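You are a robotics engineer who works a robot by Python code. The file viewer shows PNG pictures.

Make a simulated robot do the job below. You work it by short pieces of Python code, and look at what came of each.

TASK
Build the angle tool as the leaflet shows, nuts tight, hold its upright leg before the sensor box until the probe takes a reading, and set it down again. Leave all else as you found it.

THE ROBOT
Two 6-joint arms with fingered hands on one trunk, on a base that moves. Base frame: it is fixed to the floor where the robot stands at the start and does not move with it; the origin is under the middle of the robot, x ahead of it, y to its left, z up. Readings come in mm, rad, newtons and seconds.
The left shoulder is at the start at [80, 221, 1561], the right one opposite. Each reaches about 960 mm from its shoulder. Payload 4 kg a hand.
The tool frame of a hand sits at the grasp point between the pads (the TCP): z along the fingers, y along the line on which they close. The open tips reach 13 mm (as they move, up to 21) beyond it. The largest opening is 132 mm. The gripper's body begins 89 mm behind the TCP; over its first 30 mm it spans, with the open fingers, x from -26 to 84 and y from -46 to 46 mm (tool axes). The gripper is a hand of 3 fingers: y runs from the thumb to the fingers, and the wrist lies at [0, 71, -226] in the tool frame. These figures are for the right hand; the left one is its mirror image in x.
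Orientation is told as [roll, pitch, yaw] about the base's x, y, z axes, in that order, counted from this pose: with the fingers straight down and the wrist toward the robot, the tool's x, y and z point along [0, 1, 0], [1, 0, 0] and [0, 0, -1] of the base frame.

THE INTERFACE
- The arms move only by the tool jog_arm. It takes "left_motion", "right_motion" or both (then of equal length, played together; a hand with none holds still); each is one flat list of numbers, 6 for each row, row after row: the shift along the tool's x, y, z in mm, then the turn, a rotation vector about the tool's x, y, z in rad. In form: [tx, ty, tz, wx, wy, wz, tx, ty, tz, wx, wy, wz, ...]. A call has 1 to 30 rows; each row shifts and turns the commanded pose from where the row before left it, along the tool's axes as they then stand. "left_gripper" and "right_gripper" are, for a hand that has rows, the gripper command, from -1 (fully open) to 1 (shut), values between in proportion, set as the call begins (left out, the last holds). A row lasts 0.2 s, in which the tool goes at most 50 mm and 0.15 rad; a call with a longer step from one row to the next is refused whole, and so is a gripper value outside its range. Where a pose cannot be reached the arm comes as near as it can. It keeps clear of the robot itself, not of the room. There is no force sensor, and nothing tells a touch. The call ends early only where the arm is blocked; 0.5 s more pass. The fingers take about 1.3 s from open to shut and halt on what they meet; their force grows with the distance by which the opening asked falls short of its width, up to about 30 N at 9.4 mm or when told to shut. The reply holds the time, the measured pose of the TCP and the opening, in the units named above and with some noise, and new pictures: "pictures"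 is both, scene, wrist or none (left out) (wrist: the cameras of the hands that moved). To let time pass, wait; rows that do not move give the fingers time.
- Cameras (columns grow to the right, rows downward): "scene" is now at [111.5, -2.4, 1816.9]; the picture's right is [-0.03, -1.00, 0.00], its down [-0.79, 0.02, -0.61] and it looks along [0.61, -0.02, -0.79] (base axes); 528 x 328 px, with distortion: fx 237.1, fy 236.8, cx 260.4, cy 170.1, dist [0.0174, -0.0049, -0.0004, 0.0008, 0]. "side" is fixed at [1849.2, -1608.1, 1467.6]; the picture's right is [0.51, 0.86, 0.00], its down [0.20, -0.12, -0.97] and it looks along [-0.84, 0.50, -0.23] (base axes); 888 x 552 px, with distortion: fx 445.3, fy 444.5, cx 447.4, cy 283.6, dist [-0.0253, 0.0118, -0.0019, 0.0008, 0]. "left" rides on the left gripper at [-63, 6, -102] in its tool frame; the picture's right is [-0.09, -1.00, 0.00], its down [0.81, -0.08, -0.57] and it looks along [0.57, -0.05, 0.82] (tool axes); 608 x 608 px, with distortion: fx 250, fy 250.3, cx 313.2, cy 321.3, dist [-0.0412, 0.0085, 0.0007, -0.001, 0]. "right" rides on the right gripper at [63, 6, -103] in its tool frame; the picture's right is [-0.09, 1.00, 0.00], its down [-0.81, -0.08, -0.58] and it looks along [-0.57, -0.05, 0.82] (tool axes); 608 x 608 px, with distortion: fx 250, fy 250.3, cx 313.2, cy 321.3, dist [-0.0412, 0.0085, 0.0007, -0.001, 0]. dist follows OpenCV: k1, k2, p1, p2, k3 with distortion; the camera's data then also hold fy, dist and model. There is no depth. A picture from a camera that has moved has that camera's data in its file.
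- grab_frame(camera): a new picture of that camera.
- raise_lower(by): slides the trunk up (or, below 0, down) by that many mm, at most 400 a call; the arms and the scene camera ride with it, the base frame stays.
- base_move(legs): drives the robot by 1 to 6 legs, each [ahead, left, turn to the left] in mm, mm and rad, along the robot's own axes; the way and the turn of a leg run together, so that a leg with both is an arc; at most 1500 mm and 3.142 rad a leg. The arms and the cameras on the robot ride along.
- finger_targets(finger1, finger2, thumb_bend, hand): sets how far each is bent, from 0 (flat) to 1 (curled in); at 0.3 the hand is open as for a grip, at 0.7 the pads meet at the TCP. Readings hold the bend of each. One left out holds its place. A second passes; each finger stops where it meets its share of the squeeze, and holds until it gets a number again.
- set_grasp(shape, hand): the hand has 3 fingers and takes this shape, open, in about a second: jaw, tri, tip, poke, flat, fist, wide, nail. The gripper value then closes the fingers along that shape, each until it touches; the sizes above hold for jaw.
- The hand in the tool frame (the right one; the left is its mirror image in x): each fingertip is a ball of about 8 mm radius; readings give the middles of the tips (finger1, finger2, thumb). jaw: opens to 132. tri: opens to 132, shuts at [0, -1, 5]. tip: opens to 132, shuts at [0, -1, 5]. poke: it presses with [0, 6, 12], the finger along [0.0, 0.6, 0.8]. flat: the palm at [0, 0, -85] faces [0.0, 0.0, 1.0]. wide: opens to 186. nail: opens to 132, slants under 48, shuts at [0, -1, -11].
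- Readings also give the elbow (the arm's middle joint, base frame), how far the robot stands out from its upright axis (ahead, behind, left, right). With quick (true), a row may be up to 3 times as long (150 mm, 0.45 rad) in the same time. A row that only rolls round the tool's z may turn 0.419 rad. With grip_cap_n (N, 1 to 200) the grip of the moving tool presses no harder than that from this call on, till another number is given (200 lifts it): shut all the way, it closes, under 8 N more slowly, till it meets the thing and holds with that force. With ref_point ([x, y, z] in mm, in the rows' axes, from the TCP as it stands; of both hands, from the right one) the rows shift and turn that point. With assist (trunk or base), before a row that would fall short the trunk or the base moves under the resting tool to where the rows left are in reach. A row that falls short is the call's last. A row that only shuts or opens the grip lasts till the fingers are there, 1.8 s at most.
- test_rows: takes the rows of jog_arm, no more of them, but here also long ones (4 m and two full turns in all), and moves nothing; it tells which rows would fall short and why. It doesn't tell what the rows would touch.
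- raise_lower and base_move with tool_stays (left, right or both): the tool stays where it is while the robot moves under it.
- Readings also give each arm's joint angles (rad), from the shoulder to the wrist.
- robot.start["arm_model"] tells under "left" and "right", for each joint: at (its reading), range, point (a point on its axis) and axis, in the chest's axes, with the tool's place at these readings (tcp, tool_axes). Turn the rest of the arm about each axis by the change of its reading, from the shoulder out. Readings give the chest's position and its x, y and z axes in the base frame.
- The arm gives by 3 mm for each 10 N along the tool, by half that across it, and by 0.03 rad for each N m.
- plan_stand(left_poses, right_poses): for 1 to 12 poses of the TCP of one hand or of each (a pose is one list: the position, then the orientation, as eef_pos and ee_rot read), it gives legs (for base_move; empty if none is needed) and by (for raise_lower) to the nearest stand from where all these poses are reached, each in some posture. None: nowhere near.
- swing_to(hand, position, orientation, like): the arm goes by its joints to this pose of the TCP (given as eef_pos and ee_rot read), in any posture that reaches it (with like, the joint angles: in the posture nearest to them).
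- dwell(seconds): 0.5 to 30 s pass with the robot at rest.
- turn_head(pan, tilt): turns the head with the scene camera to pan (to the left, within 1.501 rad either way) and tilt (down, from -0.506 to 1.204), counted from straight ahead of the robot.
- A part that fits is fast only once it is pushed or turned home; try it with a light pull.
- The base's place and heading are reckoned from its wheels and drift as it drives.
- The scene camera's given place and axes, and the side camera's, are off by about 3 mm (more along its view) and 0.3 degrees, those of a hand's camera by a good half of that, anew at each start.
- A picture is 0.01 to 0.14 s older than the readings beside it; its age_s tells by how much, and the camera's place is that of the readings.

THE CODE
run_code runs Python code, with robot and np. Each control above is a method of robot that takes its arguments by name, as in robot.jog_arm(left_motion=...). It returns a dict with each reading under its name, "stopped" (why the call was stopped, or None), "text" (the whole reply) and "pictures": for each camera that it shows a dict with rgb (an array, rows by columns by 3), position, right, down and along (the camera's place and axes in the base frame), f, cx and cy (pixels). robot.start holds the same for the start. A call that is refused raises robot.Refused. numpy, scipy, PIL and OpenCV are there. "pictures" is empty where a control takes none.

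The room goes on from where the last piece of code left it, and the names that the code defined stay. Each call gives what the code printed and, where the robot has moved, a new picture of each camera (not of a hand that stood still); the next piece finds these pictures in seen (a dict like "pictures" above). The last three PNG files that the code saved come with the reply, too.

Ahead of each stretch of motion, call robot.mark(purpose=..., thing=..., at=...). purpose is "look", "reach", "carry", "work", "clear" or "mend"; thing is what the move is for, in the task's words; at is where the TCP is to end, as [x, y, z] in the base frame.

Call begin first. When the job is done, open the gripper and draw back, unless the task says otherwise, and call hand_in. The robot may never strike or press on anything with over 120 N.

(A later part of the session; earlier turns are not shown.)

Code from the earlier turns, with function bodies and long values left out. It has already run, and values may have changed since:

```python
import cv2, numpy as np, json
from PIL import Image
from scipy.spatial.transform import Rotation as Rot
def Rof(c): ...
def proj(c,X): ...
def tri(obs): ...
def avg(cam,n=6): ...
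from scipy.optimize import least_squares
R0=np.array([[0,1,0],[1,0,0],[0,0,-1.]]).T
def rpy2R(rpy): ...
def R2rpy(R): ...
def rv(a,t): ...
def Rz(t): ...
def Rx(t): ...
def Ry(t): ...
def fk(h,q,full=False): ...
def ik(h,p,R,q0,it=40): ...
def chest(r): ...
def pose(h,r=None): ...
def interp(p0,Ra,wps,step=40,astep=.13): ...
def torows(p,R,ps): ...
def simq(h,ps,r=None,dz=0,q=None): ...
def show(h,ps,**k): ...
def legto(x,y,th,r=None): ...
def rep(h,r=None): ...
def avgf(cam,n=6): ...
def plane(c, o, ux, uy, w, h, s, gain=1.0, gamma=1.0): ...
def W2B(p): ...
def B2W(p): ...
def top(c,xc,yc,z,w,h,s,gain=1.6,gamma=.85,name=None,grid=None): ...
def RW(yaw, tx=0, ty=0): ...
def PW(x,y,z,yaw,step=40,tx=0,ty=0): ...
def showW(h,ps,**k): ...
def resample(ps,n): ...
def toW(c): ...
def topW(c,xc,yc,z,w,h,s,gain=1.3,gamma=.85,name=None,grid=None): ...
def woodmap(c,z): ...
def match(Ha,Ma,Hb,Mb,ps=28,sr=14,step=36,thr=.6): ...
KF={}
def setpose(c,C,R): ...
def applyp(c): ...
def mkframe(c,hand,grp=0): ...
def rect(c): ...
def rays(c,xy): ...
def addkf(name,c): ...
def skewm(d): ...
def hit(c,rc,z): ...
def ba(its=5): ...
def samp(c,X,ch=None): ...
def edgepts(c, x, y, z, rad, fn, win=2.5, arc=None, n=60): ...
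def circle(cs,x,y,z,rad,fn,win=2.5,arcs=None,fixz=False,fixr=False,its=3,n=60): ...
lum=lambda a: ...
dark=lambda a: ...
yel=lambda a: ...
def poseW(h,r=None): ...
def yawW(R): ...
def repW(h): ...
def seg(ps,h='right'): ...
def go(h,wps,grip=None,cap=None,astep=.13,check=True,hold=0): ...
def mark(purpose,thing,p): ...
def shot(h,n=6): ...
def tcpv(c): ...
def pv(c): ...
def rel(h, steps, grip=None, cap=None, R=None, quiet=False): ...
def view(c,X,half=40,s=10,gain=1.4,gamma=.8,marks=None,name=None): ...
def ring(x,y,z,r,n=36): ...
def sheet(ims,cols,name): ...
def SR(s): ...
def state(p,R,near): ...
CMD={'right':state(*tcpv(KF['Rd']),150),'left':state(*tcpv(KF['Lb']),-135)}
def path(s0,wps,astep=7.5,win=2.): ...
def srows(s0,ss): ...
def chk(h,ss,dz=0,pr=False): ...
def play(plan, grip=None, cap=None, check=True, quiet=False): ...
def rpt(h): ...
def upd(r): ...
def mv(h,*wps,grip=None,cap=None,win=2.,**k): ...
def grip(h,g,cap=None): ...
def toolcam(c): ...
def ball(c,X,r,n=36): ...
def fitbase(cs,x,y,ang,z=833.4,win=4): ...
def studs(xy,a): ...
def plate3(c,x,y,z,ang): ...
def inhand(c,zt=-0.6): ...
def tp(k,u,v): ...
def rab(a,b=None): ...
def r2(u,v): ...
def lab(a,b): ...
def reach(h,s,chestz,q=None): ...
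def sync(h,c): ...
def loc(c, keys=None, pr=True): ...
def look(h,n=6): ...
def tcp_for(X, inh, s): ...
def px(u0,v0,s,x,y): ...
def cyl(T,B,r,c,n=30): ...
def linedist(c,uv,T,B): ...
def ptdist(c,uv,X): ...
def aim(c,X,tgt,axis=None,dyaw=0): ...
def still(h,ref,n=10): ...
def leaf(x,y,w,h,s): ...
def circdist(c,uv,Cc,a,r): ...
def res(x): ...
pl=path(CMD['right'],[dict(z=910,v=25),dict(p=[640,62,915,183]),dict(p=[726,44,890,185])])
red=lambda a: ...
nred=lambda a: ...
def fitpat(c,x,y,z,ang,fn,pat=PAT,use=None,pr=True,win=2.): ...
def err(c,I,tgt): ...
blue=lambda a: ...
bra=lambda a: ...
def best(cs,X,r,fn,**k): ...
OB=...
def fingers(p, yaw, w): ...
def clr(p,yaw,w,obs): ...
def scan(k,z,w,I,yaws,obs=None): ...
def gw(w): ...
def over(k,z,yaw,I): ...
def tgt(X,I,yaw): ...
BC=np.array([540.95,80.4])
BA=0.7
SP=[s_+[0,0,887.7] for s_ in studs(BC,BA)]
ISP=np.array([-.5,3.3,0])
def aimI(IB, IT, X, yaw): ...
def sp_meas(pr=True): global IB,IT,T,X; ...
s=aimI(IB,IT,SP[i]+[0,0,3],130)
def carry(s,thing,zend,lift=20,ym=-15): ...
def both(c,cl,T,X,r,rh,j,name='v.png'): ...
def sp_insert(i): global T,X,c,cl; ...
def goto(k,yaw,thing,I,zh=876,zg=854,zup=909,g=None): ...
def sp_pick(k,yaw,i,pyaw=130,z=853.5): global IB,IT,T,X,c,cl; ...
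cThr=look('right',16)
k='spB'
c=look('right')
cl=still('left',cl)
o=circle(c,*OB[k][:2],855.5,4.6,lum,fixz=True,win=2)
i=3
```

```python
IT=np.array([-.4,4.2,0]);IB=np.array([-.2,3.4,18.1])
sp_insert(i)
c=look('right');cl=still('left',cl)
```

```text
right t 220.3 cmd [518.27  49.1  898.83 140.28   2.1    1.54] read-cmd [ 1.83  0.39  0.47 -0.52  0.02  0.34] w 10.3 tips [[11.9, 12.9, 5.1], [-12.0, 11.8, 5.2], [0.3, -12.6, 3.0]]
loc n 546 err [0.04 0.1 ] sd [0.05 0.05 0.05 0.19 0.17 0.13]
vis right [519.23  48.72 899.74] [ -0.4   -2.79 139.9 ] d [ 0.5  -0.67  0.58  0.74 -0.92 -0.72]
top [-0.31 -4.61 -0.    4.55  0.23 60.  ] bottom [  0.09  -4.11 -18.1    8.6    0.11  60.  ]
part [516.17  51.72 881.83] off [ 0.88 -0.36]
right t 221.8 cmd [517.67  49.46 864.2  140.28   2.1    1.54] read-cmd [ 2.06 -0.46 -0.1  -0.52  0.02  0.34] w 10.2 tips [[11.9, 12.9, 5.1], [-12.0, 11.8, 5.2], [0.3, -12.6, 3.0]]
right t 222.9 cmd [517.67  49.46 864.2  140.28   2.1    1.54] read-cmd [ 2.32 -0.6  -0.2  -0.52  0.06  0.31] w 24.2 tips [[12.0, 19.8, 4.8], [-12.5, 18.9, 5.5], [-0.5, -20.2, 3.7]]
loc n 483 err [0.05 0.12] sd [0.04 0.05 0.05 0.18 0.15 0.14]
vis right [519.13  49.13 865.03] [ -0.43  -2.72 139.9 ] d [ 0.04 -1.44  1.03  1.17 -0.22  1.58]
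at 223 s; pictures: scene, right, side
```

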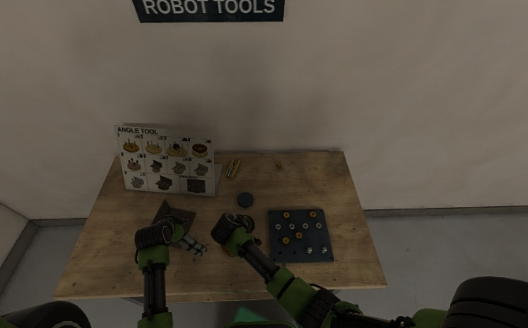

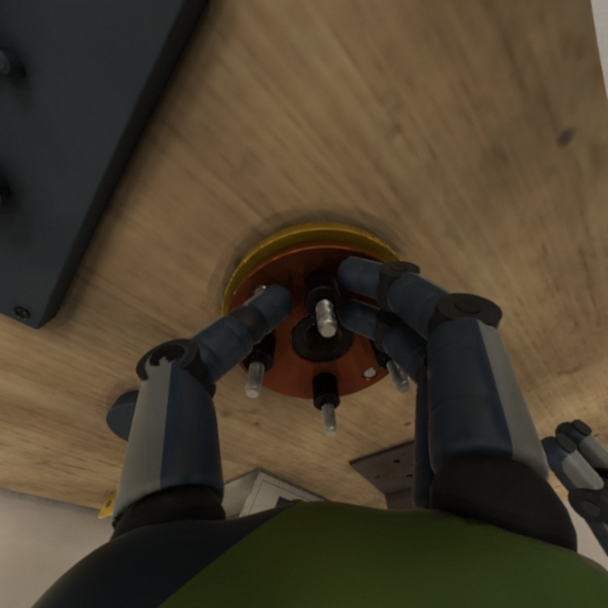

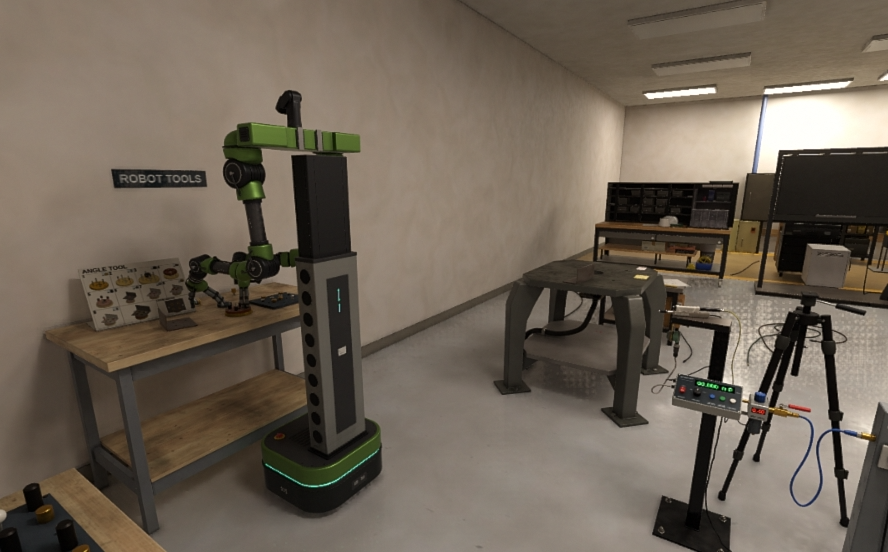

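```python
ims=[topW(KF[k],610,340,825,280,280,2.9,gain=2.0,gamma=.75,grid=20) for k in ['Lc','Ld','Le']]+[topW(cl,610,340,825,280,280,2.9,gain=2.0,gamma=.75,grid=20)]
sheet(ims,2,'b.png')
Image.fromarray(KF['Lc']['rgb']).resize((1216,1216),Image.LANCZOS).save('b2.png')
Image.fromarray(KF['Ld']['rgb']).resize((1216,1216),Image.LANCZOS).save('b3.png')
```

```text
at 223 s; pictures: b.png, b2.png, b3.png
```

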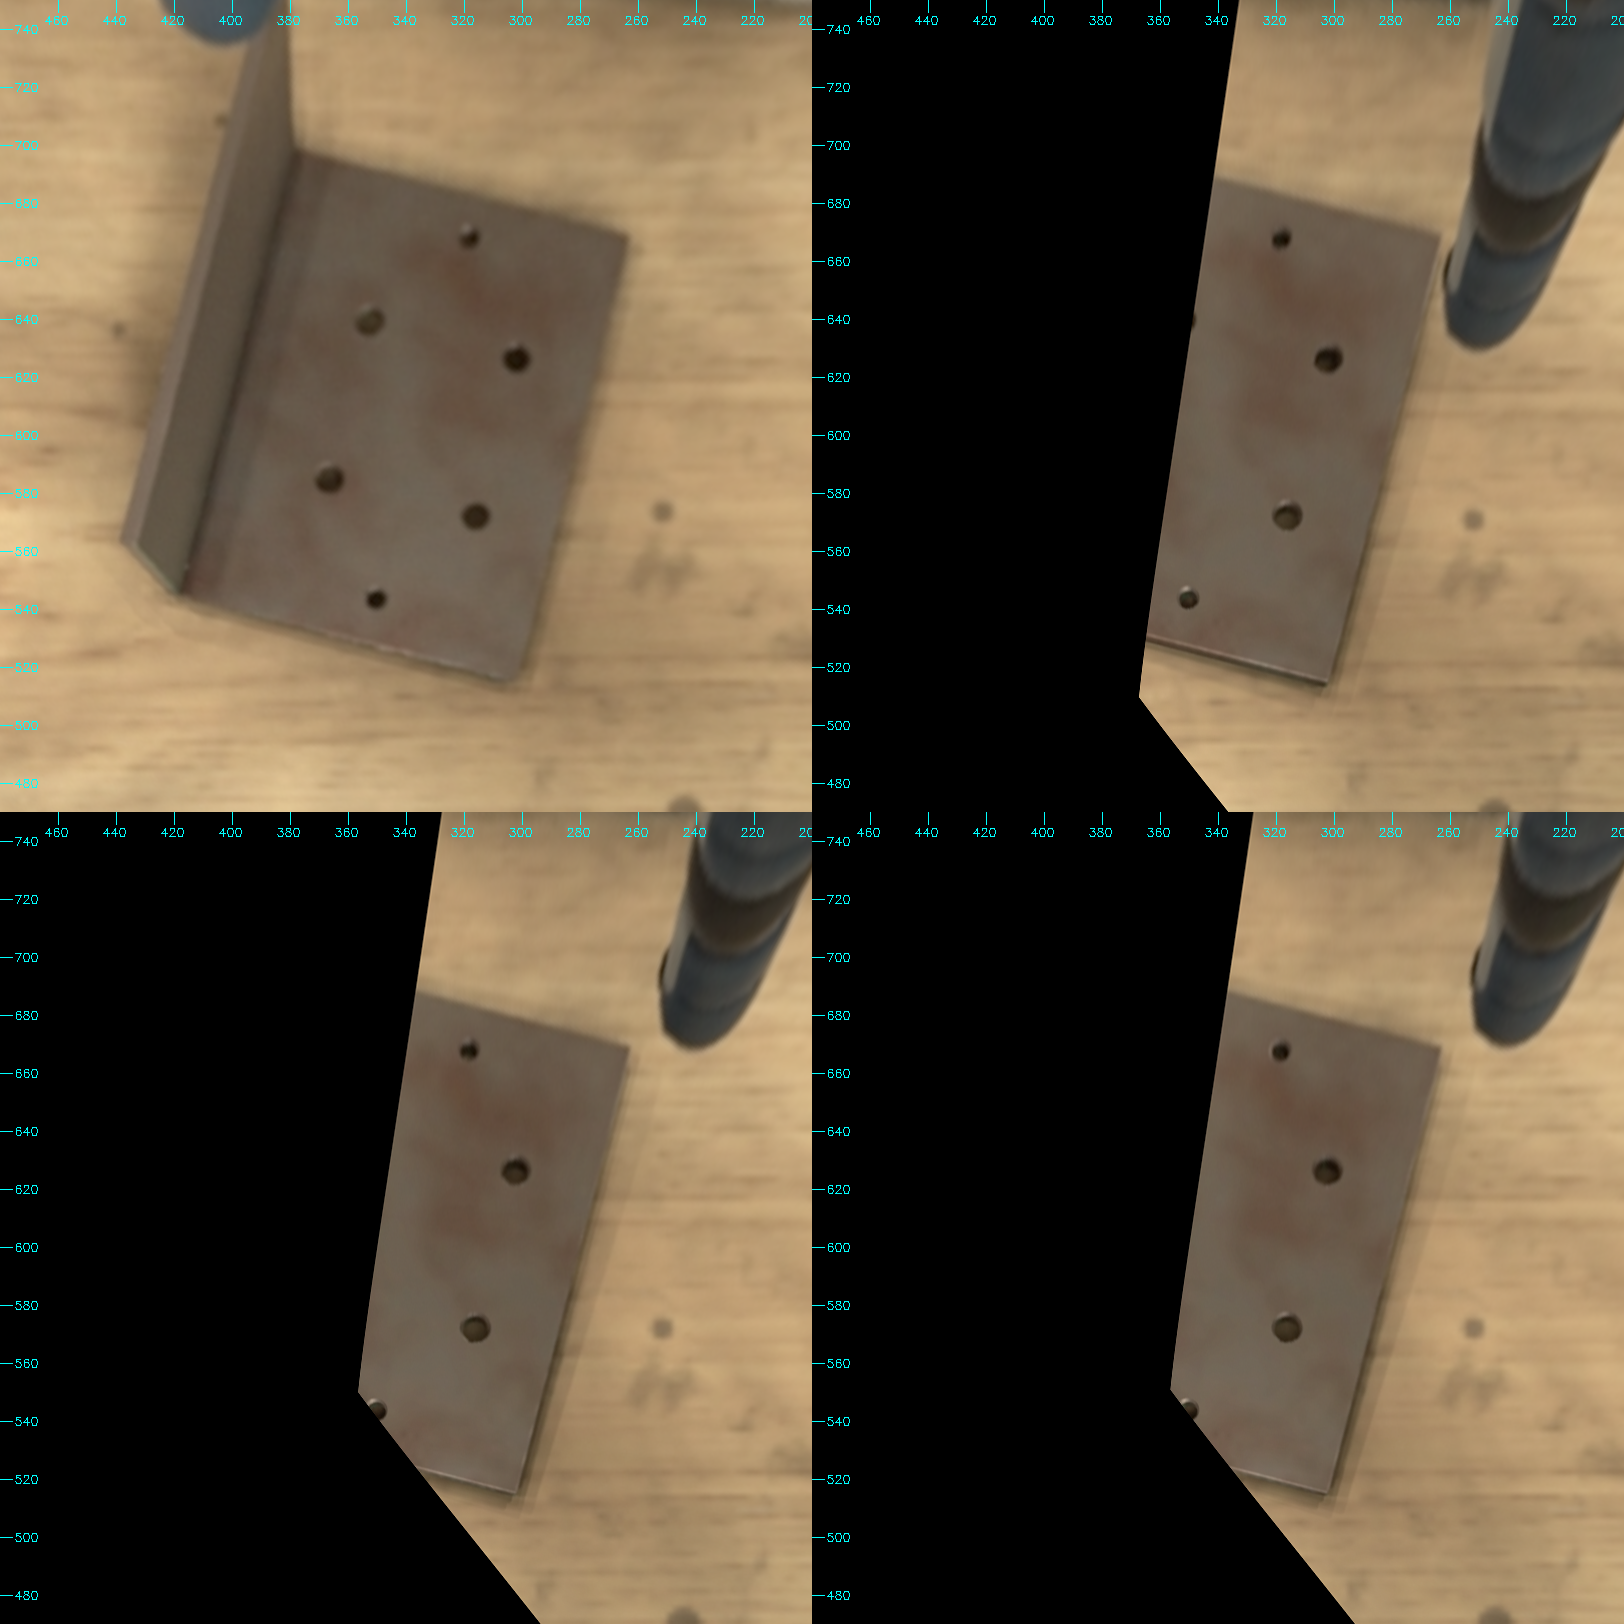

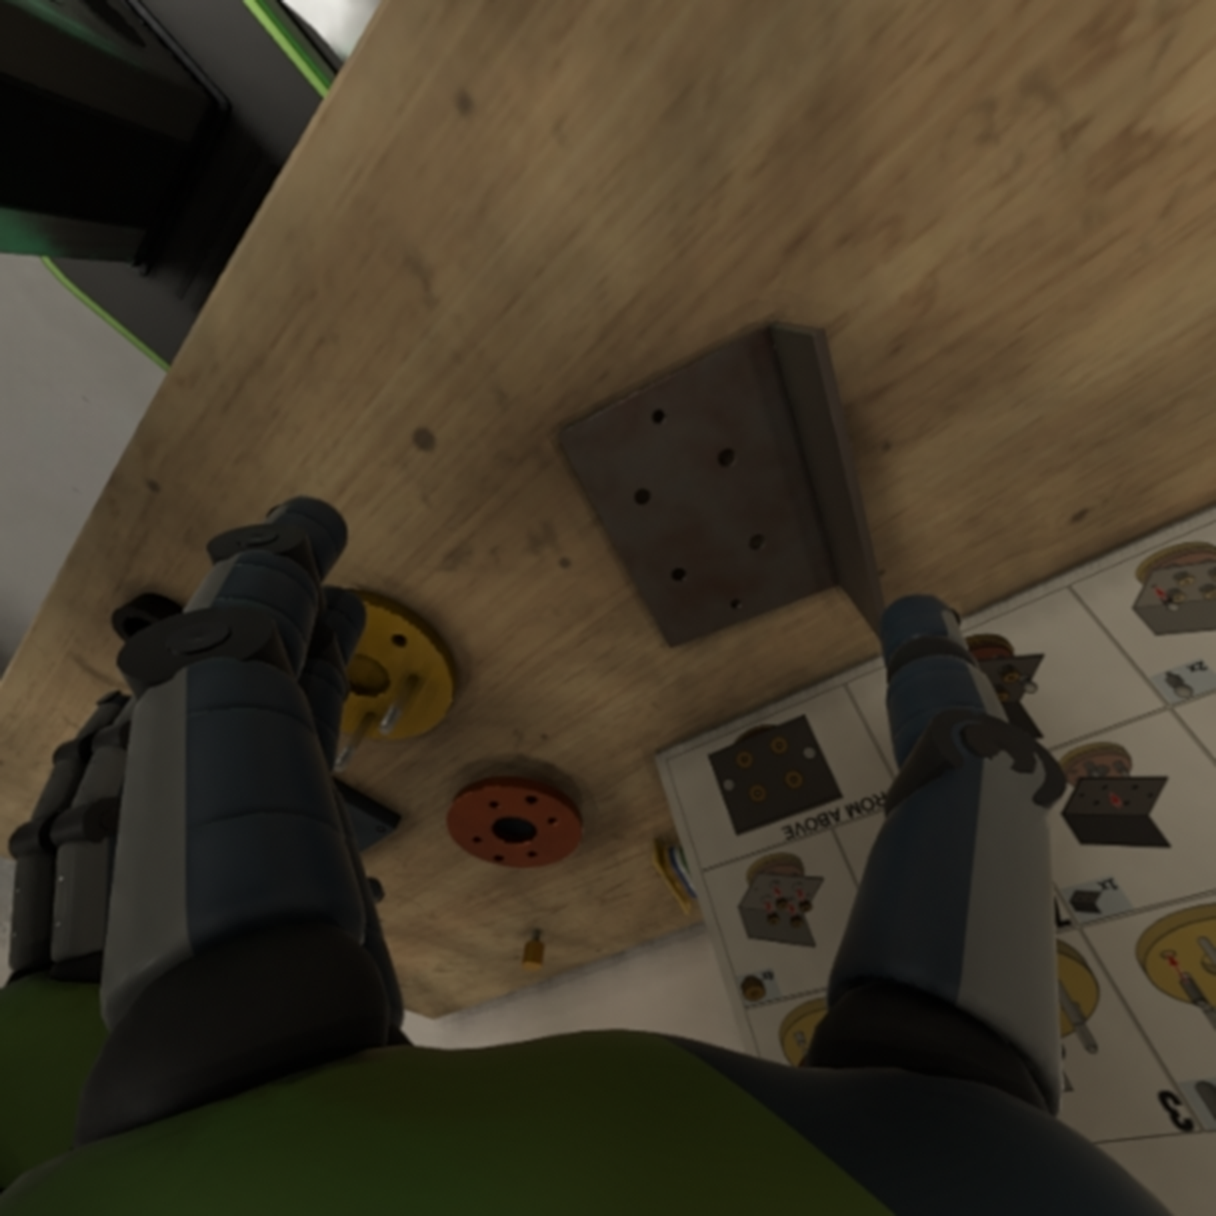

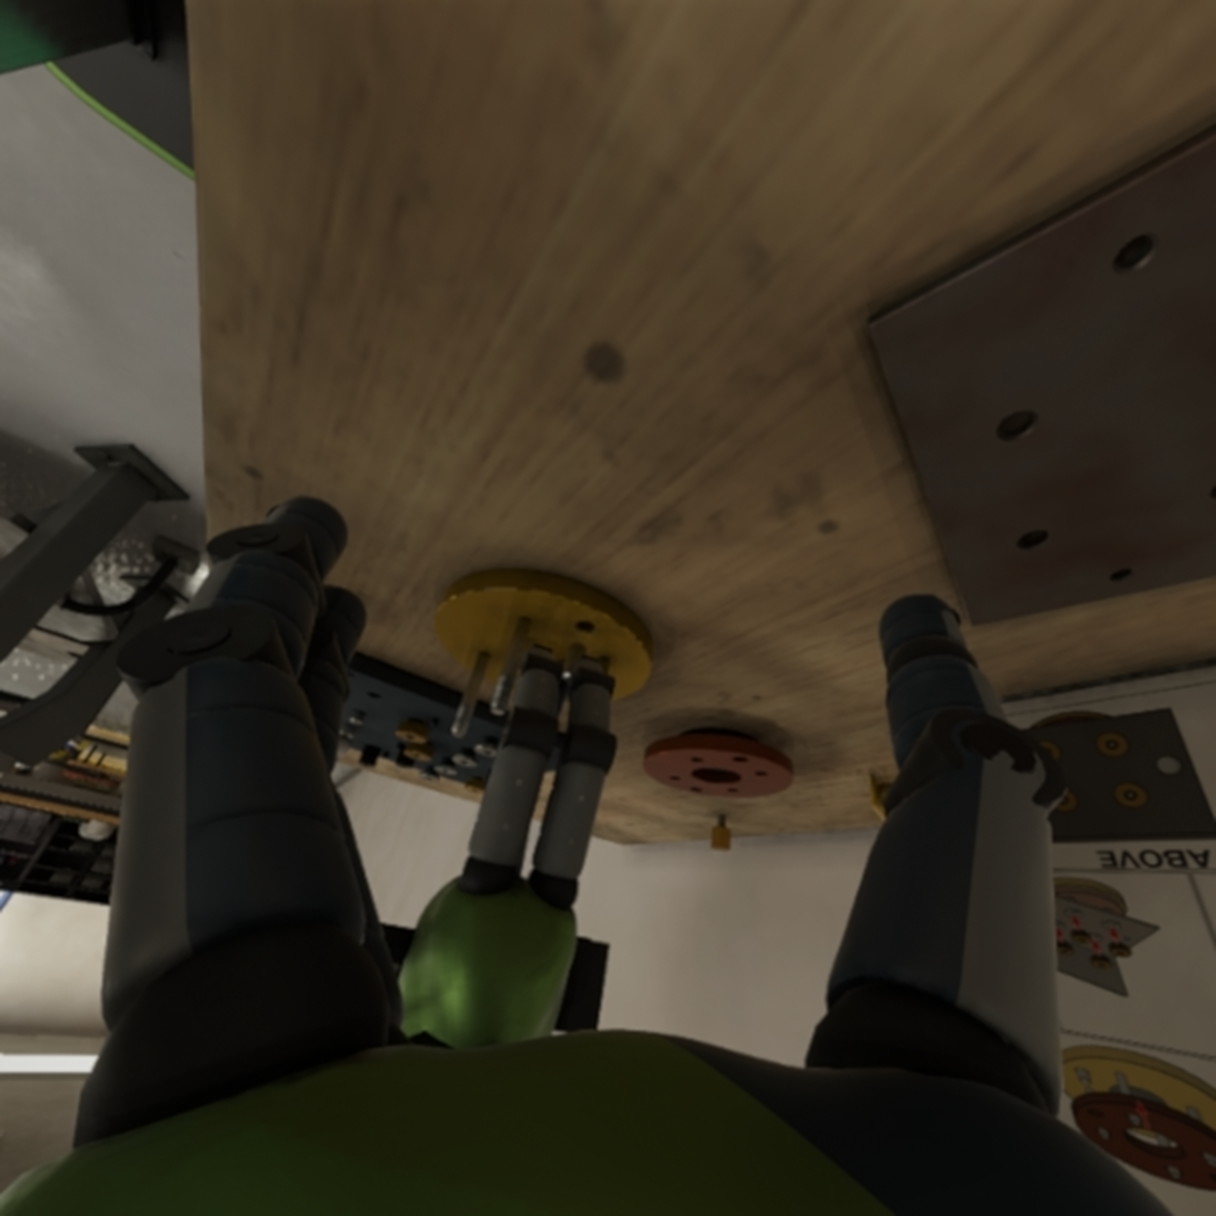

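```python
PA=np.array([[26,28,4.8],[26,-28,4.8],[-26,28,4.8],[-26,-28,4.8],[0,64,3.4],[0,-64,3.4]])
fa=fitpat(KF['Lc'],605.8,334.3,825.3,75.6,lum,PA)
for j in (2,3):
    Xh=np.r_[fa[:2],825.3]+Rz(np.radians(fa[2]))@[*PA[j,:2],0];print(circle([KF['Lc'],KF['Ld'],cl,KF['La']],*Xh,4.8,lum))
def angle_pts(P,Rm,h=69,a1=64.4,t=5,a0=-54,n=12):
    L=lambda p,q:np.linspace(p,q,n)
    pr=[(a0,0),(a1,0),(a1,h),(a1+t,h),(a1+t,-t),(a0,-t),(a0,0)];o=[]
    for b in (80,-80):
        for (x0,z0),(x1,z1) in zip(pr[:-1],pr[1:]): o.append(L([x0,b,z0],[x1,b,z1]))
    for x0,z0 in pr[:4]: o.append(L([x0,-80,z0],[x0,80,z0]))
    for a_,b_,r_ in PA: o.append(ring(a_,b_,0,r_,14))
    return np.vstack(o)@Rm.T+P
AP=np.r_[fa[:2],825.3];AR=Rz(np.radians(fa[2]))
sheet([view(KF['Lc'],AP+AR@[20,0,15],half=105,s=4,gain=2,gamma=.75,marks=[angle_pts(AP,AR)]),view(KF['Rr'],AP+AR@[20,0,15],half=70,s=6,gain=2,gamma=.75,marks=[angle_pts(AP,AR)]),view(cThr,AP+AR@[20,0,15],half=70,s=6,gain=2,gamma=.75,marks=[angle_pts(AP,AR)]),view(KF['La'],AP+AR@[20,0,15],half=105,s=4,gain=2,gamma=.75,marks=[angle_pts(AP,AR)])],2,'b.png')
for cz in (1500,1530,1560):
    print(cz,'board',[[round(reach('right',[*OB[k][:2],853,yaw],cz)[1]) for yaw in (40,70,100,130,160)] for k in ('nutA','nutB','wD')],'stud',[[round(reach('right',[*SP[j][:2],z,yaw],cz)[1]) for yaw in (-30,0,30,55,90,180,200)] for j,z in ((0,885),(0,905),(3,885))])
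```

```text
0 [584.52 366.24 825.3    4.6    0.13  60.  ]
1 [638.7  352.77 825.3    4.5    0.35  60.  ]
2 [571.85 316.1  825.3    4.53   0.13  60.  ]
3 [625.84 302.15 825.3    4.3    0.12  60.  ]
4 [543.23 350.32 825.3    3.18   0.1   60.  ]
5 [667.13 317.87 825.3    2.75   0.25  60.  ]
pattern [605.21 334.25  75.53] scale 0.9993 res 0.41
[572.04 316.07 824.54   4.57   0.19 240.  ]
[626.21 302.11 824.78   4.39   0.24 240.  ]
1500 board [[0, 0, 0, 0, 0], [0, 0, 0, 0, 0], [19, 0, 0, 0, 0]] stud [[0, 0, 0, 0, 0, 0, 0], [0, 0, 15, 13, 0, 0, 0], [0, 32, 65, 58, 1, 0, 0]]
1530 board [[0, 0, 0, 0, 0], [0, 0, 0, 0, 0], [0, 0, 0, 0, 0]] stud [[0, 0, 10, 14, 0, 0, 0], [0, 0, 0, 0, 0, 0, 0], [0, 3, 30, 24, 0, 0, 0]]
1560 board [[0, 0, 0, 0, 0], [20, 0, 0, 0, 0], [0, 0, 0, 0, 0]] stud [[0, 21, 29, 28, 11, 0, 0], [0, 36, 17, 17, 0, 0, 0], [0, 0, 0, 0, 0, 0, 0]]
at 223 s; pictures: b.png
```

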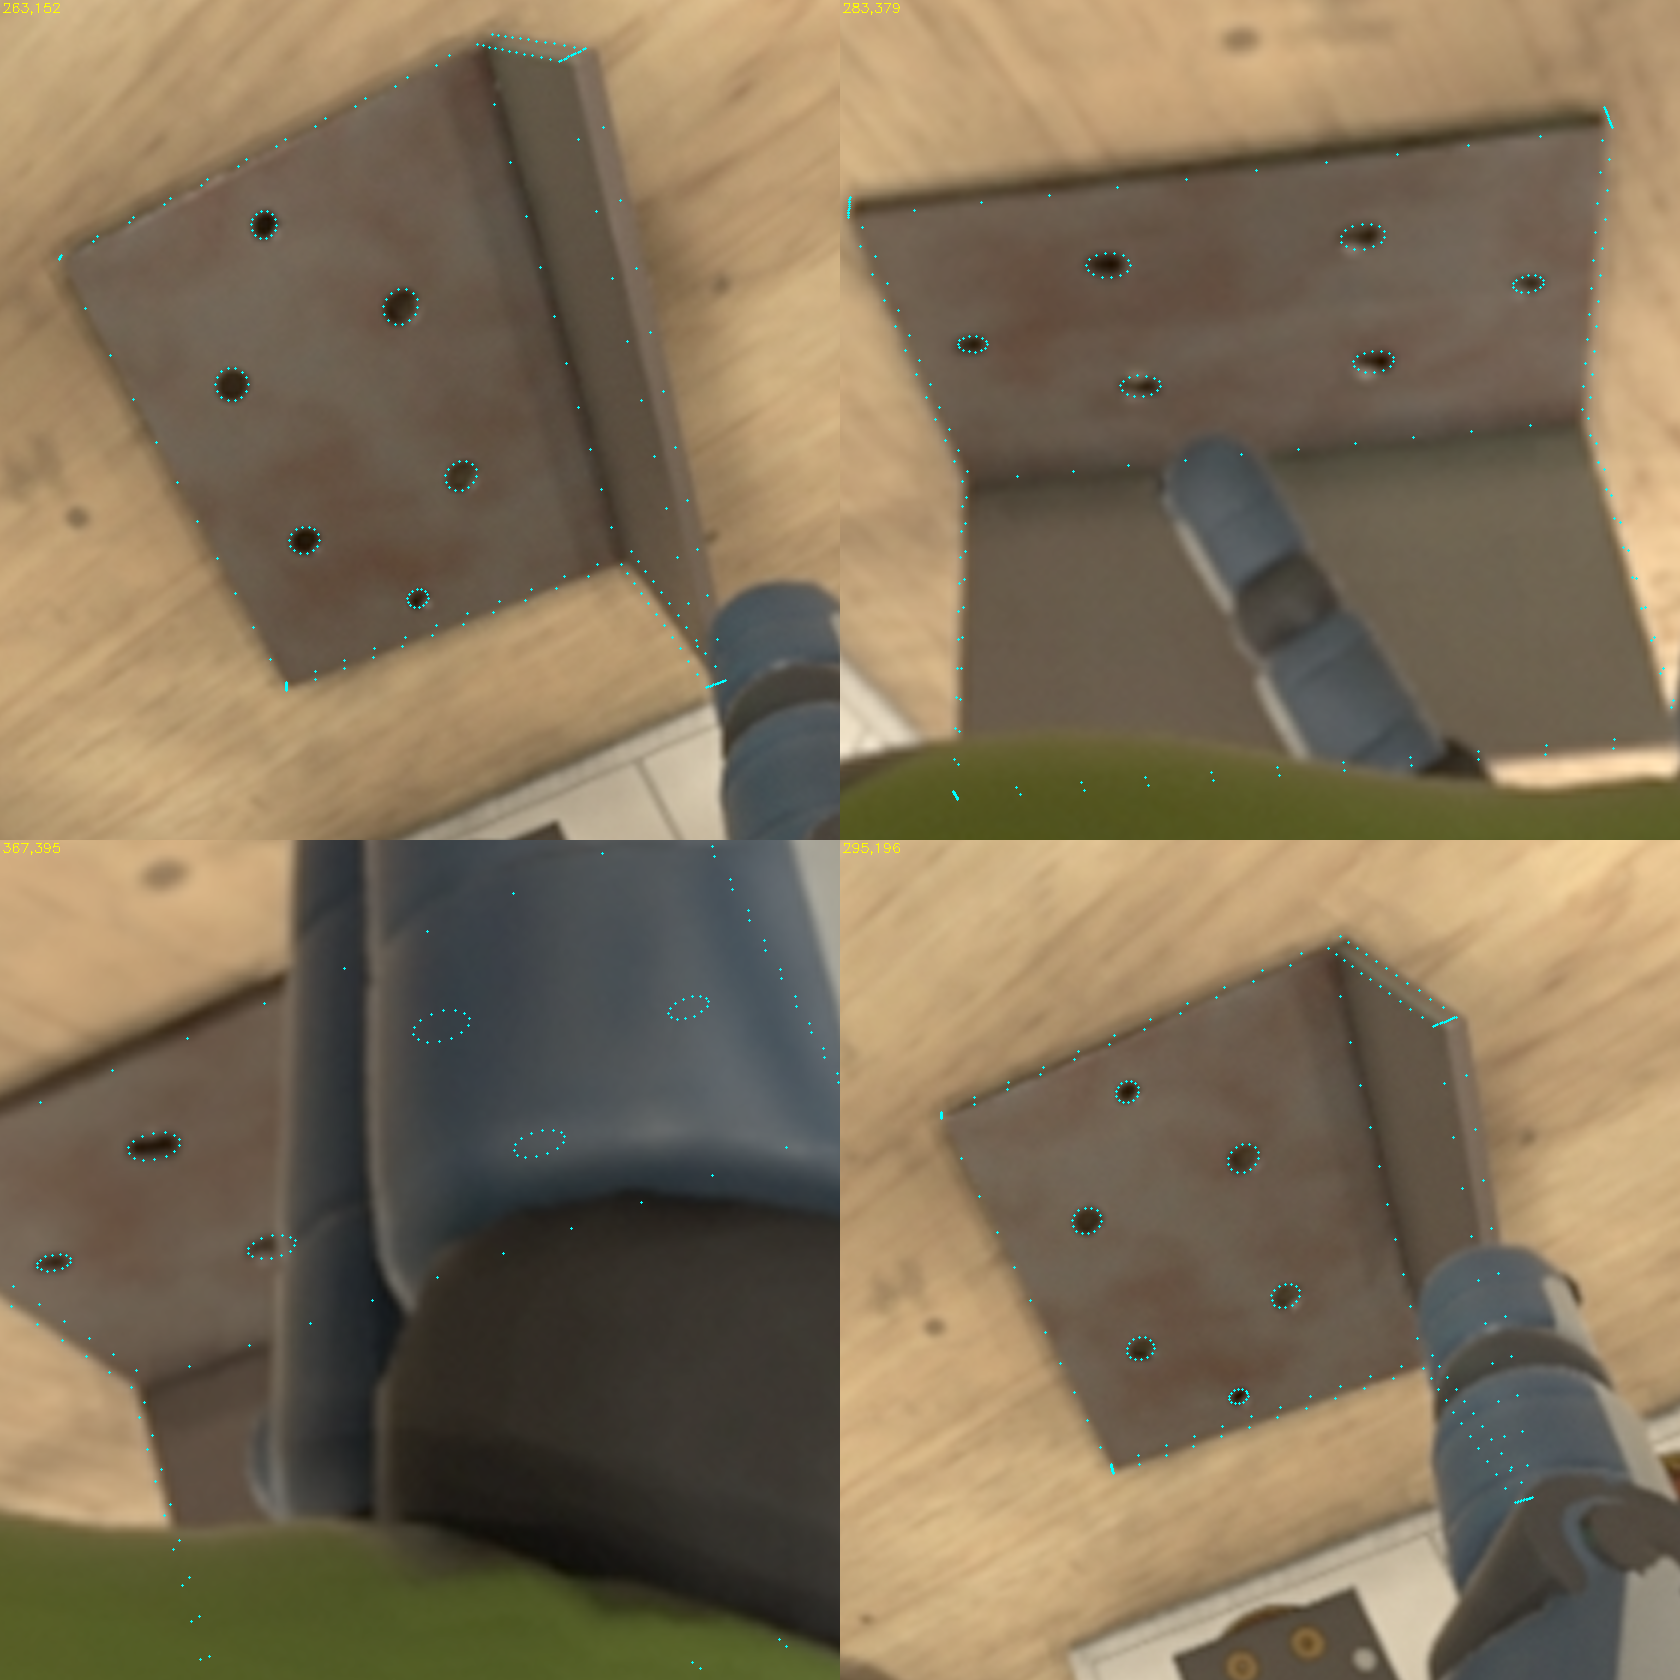

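```python
AP[2]=824.8;A1,AT,A0,AH=66.,4.5,-55.,69.5
def apts(P,Rm): return angle_pts(P,Rm,AH,A1,AT,A0)
sync('right',c);sync('left',cl);del OB['spB']
IW=np.array([-.4,3.0,0])
scan('wD',853,31,IW,range(120,190,10))
def legstate(P,Rm,depth,tilt,I=np.array([0,1.,6.5])):
    v=Rm[:,0];u=Rm[:,1];yaw=np.degrees(np.arctan2(-v[1],-v[0]));yaw-=360*(yaw>0)
    R=Rot.from_rotvec(u*np.radians(tilt)).as_matrix()@Rm@Rz(np.pi)@R0
    Xg=P+Rm@[A1+AT/2,0,AH-depth];return state(Xg-R@I,R,yaw)
sg=legstate(AP,AR,30,12);print(sg,SR(sg).round(2))
TP=np.r_[BC,868.3];TR=Rz(np.radians(BA))
for tl in (5,12,25):
    for dz in (0,32):
        s=legstate(TP+[0,0,dz],TR,30,tl);print(s,reach('left',s,1500,q=[0,-.4,0,1.2,.5,-1.5,-1.5]))
sh=sg+[0,0,46,0,0,0]
pl=path(CMD['left'],[dict(d=[8,22,28,6,4,2],v=25),dict(p=sh+[0,0,14,0,0,0],v=40),dict(p=sh,v=12)])
s=over('wD',874,180,IW);s0=CMD['right'].copy();s0[2]=909
pr_=path(CMD['right'],[dict(z=909,v=22),dict(p=[548,-15,909,160,0,0],v=40),dict(p=s+[0,0,12,0,0,0],v=40),dict(p=s,v=15)])
print(len(pl),len(pr_),chk('left',pl),chk('right',pr_))
```

```text
Traceback (most recent call last):
  File "code124", line 4, in <module>
    sync('right',c);sync('left',cl);del OB['spB']
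                                        ~~^^^^^^^
KeyError: 'spB'
at 223 s; pictures: none, as the robot has not moved
```

```python
IW=np.array([-.4,3.0,0])
scan('wD',853,31,IW,range(120,190,10))
def legstate(P,Rm,depth,tilt,I=np.array([0,1.,6.5])):
    v=Rm[:,0];u=Rm[:,1];yaw=np.degrees(np.arctan2(-v[1],-v[0]));yaw-=360*(yaw>0)
    R=Rot.from_rotvec(u*np.radians(tilt)).as_matrix()@Rm@Rz(np.pi)@R0
    Xg=P+Rm@[A1+AT/2,0,AH-depth];return state(Xg-R@I,R,yaw)
sg=legstate(AP,AR,30,12);print(sg,SR(sg).round(2))
TP=np.r_[BC,868.3];TR=Rz(np.radians(BA))
for tl in (5,12,25):
    for dz in (0,32):
        s=legstate(TP+[0,0,dz],TR,30,tl);print(s,reach('left',s,1500,q=[0,-.4,0,1.2,.5,-1.5,-1.5]))
sh=sg+[0,0,46,0,0,0]
pl=path(CMD['left'],[dict(d=[8,22,28,6,4,2],v=25),dict(p=sh+[0,0,14,0,0,0],v=40),dict(p=sh,v=12)])
s=over('wD',874,180,IW);s0=CMD['right'].copy();s0[2]=909
pr_=path(CMD['right'],[dict(z=909,v=22),dict(p=[548,-15,909,160,0,0],v=40),dict(p=s+[0,0,12,0,0,0],v=40),dict(p=s,v=15)])
print(len(pl),len(pr_),chk('left',pl),chk('right',pr_))
```

```text
wD 853 31 120:12.5 130:10.2 140:8.8 150:9.3 160:11.6 170:14.6 180:13.6
[ 622.84  402.59  870.45 -104.17  -11.63    2.98] [[ 0.97 -0.24 -0.05]
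 [-0.25 -0.95 -0.2 ]
 [-0.    0.21 -0.98]]
[ 610.76   81.25  914.19 -179.3    -0.06    5.  ] (array([-0.33,  0.13,  0.  ,  1.59, -0.21, -1.15, -2.77]), np.float64(0.022643537696630314))
[ 610.76   81.25  946.19 -179.3    -0.06    5.  ] (array([-0.33,  0.14,  0.  ,  1.67, -0.2 , -1.24, -2.79]), np.float64(0.04793768578461868))
[ 611.52   81.26  913.95 -179.28   -0.15   12.  ] (array([-0.31,  0.21,  0.  ,  1.5 , -0.16, -1.25, -2.81]), np.float64(0.014576233723399341))
[ 611.52   81.26  945.95 -179.28   -0.15   12.  ] (array([-0.31,  0.22,  0.  ,  1.59, -0.15, -1.34, -2.82]), np.float64(0.02426642527395486))
[ 612.85   81.28  913.27 -179.23   -0.33   25.  ] (array([-0.27,  0.36,  0.  ,  1.28, -0.07, -1.4 , -2.85]), np.float64(0.0021204088446373716))
[ 612.85   81.28  945.27 -179.23   -0.33   25.  ] (array([-0.27,  0.36,  0.  ,  1.38, -0.07, -1.49, -2.86]), np.float64(0.003646000489662492))
10 11 0.015998800973694546 0.034419526828978725
at 223 s; pictures: none, as the robot has not moved
```

```python
mark('reach','angle plate',sg[:3])
play({'left':pl,'right':pr_},{'left':gw(36),'right':gw(31)},200)
c=look('right');cl=look('left')
ow=circle(c,*OB['wD'][:2],848.3,11.7,dark,fixz=True,win=2);print(ow)
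sheet([view(cl,AP+AR@[40,0,30],half=170,s=2.4 and 2,gain=2,gamma=.75,marks=[apts(AP,AR)]),view(c,np.r_[BC,860],half=57,s=6,gain=2,gamma=.75,marks=[cyl(SP[j],SP[j]-[0,0,24],4,c) for j in range(4)])],2,'b.png')
```

```text
left t 225.5 cmd [ 622.84  402.59  916.45 -104.17  -11.63    2.98] read-cmd [-0.63 -0.12 -1.65 -0.21 -0.06  0.12] w 36.6 tips [[-11.6, 25.3, 5.1], [12.2, 26.3, 5.3], [-0.5, -26.8, 4.3]]
right t 225.5 cmd [587.  -91.4 874.  180.    0.    0. ] read-cmd [ 2.58  0.87 -1.3   0.14  0.11  0.  ] w 31.5 tips [[12.4, 24.2, 4.9], [-11.4, 24.8, 4.9], [0.0, -23.9, 4.2]]
loc n 227 err [0.04 0.14] sd [0.1  0.14 0.09 0.44 0.27 0.39]
vis right [588.38 -90.7  873.29] [  -0.03    0.09 -179.84] d [-0.4   0.65  0.34  0.65 -0.81 -0.96]
loc n 706 err [0.04 0.09] sd [0.07 0.06 0.03 0.18 0.32 0.1 ]
vis left [623.36 405.21 915.46] [  -0.32  -12.13 -104.64] d [ 0.27  0.56 -0.48 -0.61  1.3  -1.44]
[583.7  -90.67 848.3   11.66   0.06  60.  ]
at 225 s; pictures: scene, right, left, side, b.png
```

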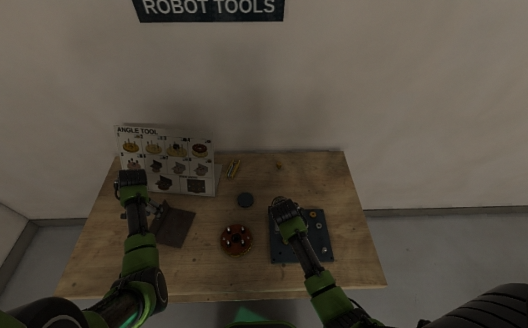

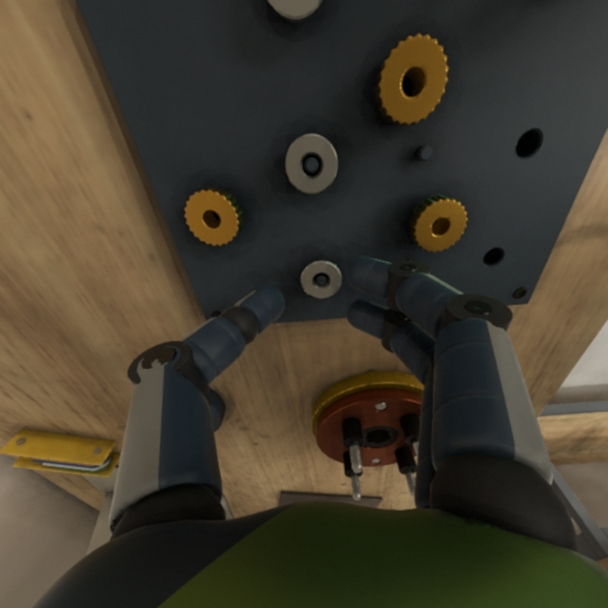

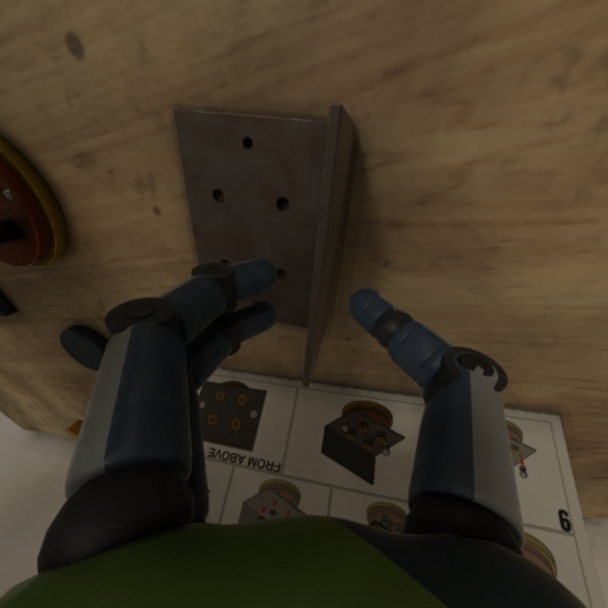

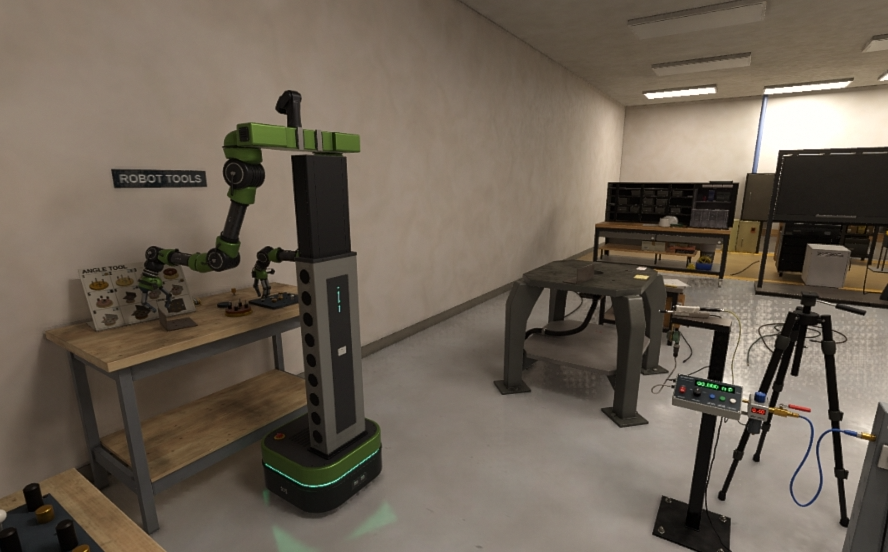

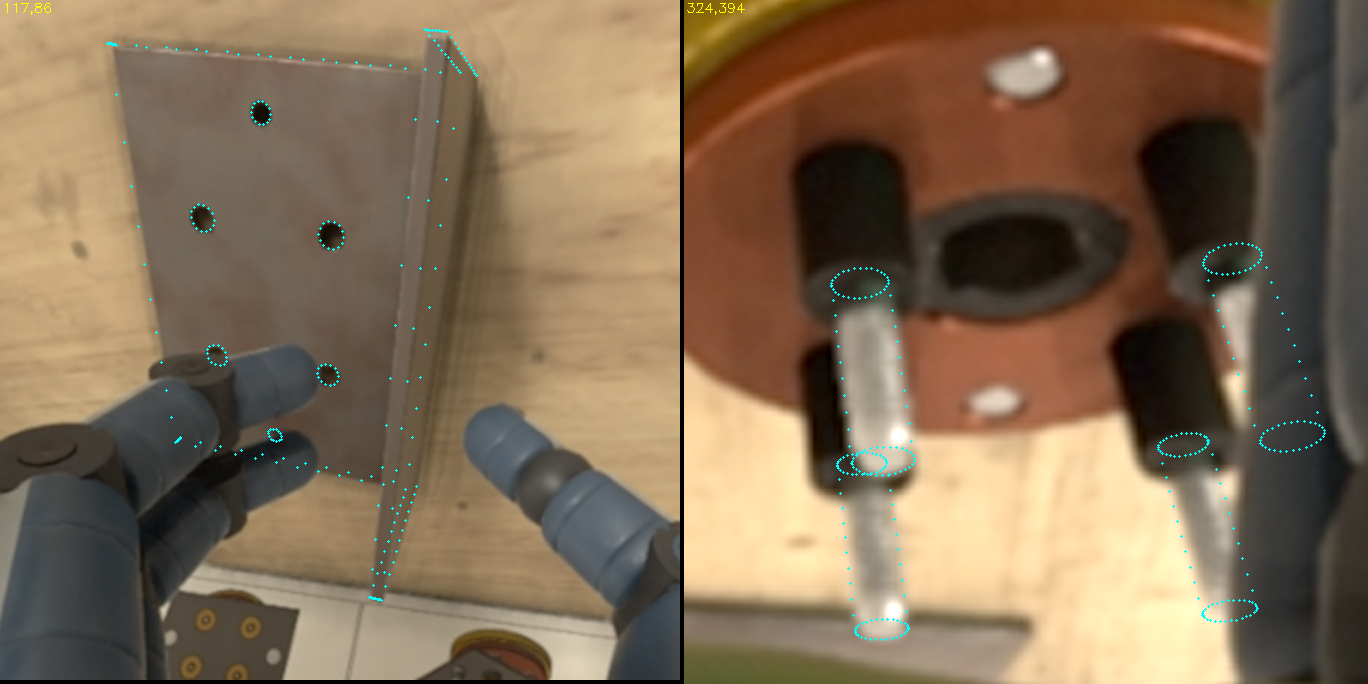

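```python
cAng=cl
sync('left',cl)
mv('left',dict(p=sg,v=18))
grip('left',1,200)
cl=look('left')
def fit3(cs,P,Rm,use,pat=PA,fn=lum,pr=True,extra=None):
    # pose of the plate from hole edges (and straight edges) in one or more frames
    cs=[cs] if isinstance(cs,dict) else cs;P=np.array(P,float)
    for it in range(3):
        E=[]
        for c_,us in zip(cs,use):
            t=dict(c_);setpose(t,Rm.T@(c_['position']-P),Rm.T@Rof(c_).T)
            for j in us:
                e=edgepts(t,*pat[j,:2],0,pat[j,2]-.2,fn,3. if it==0 else 1.5,None,40);E.append((c_['position'],e@Rm.T+P,j))
        def res(q):
            Q=Rot.from_rotvec(q[3:6]).as_matrix()@Rm;o=[]
            for C,X_,j in E:
                Cl=Q.T@(C-P-q[:3]);Xl=(X_-P-q[:3])@Q;Y=Cl+(Xl-Cl)*(Cl[2]/(Cl[2]-Xl[:,2]))[:,None]
                o.append(np.linalg.norm(Y[:,:2]-pat[j,:2],axis=1)-pat[j,2]-q[6])
            return np.concatenate(o+[q[:3]*.02,q[3:6]*1.,q[6:]*.5])
        s=least_squares(res,np.zeros(7),loss='cauchy',f_scale=.3);P=P+s.x[:3];Rm=Rot.from_rotvec(s.x[3:6]).as_matrix()@Rm
    if pr: print('plate',P,'ypr',np.degrees(Rot.from_matrix(Rm).as_euler('ZYX')),'res',np.median(np.abs(s.fun)).round(2),'dr',s.x[6].round(2))
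    return P,Rm
view(cl,AP+AR@[40,0,30],half=200,s=3,gain=2,gamma=.75,marks=[apts(AP,AR)],name='b.png');
```

```text
left t 227.1 cmd [ 622.84  402.59  870.45 -104.17  -11.63    2.98] read-cmd [-1.14 -3.14 -1.75 -0.1  -0.14 -0.18] w 36.7 tips [[-11.6, 25.3, 5.1], [12.2, 26.3, 5.3], [-0.5, -26.8, 4.3]]
left t 229.7 cmd [ 622.84  402.59  870.45 -104.17  -11.63    2.98] read-cmd [-1.13 -2.92 -3.05  0.18 -0.15 -0.24] w 4.7 tips [[-11.9, 5.9, 4.1], [12.0, 5.8, 3.4], [-0.2, -9.7, 1.9]]
loc n 561 err [0.04 0.1 ] sd [0.06 0.06 0.03 0.16 0.28 0.13]
vis left [622.24 401.75 867.44] [   0.13  -12.14 -104.27] d [ 0.59  1.11  0.12 -0.88  2.12  0.95]
at 230 s; pictures: scene, left, side, b.png
```

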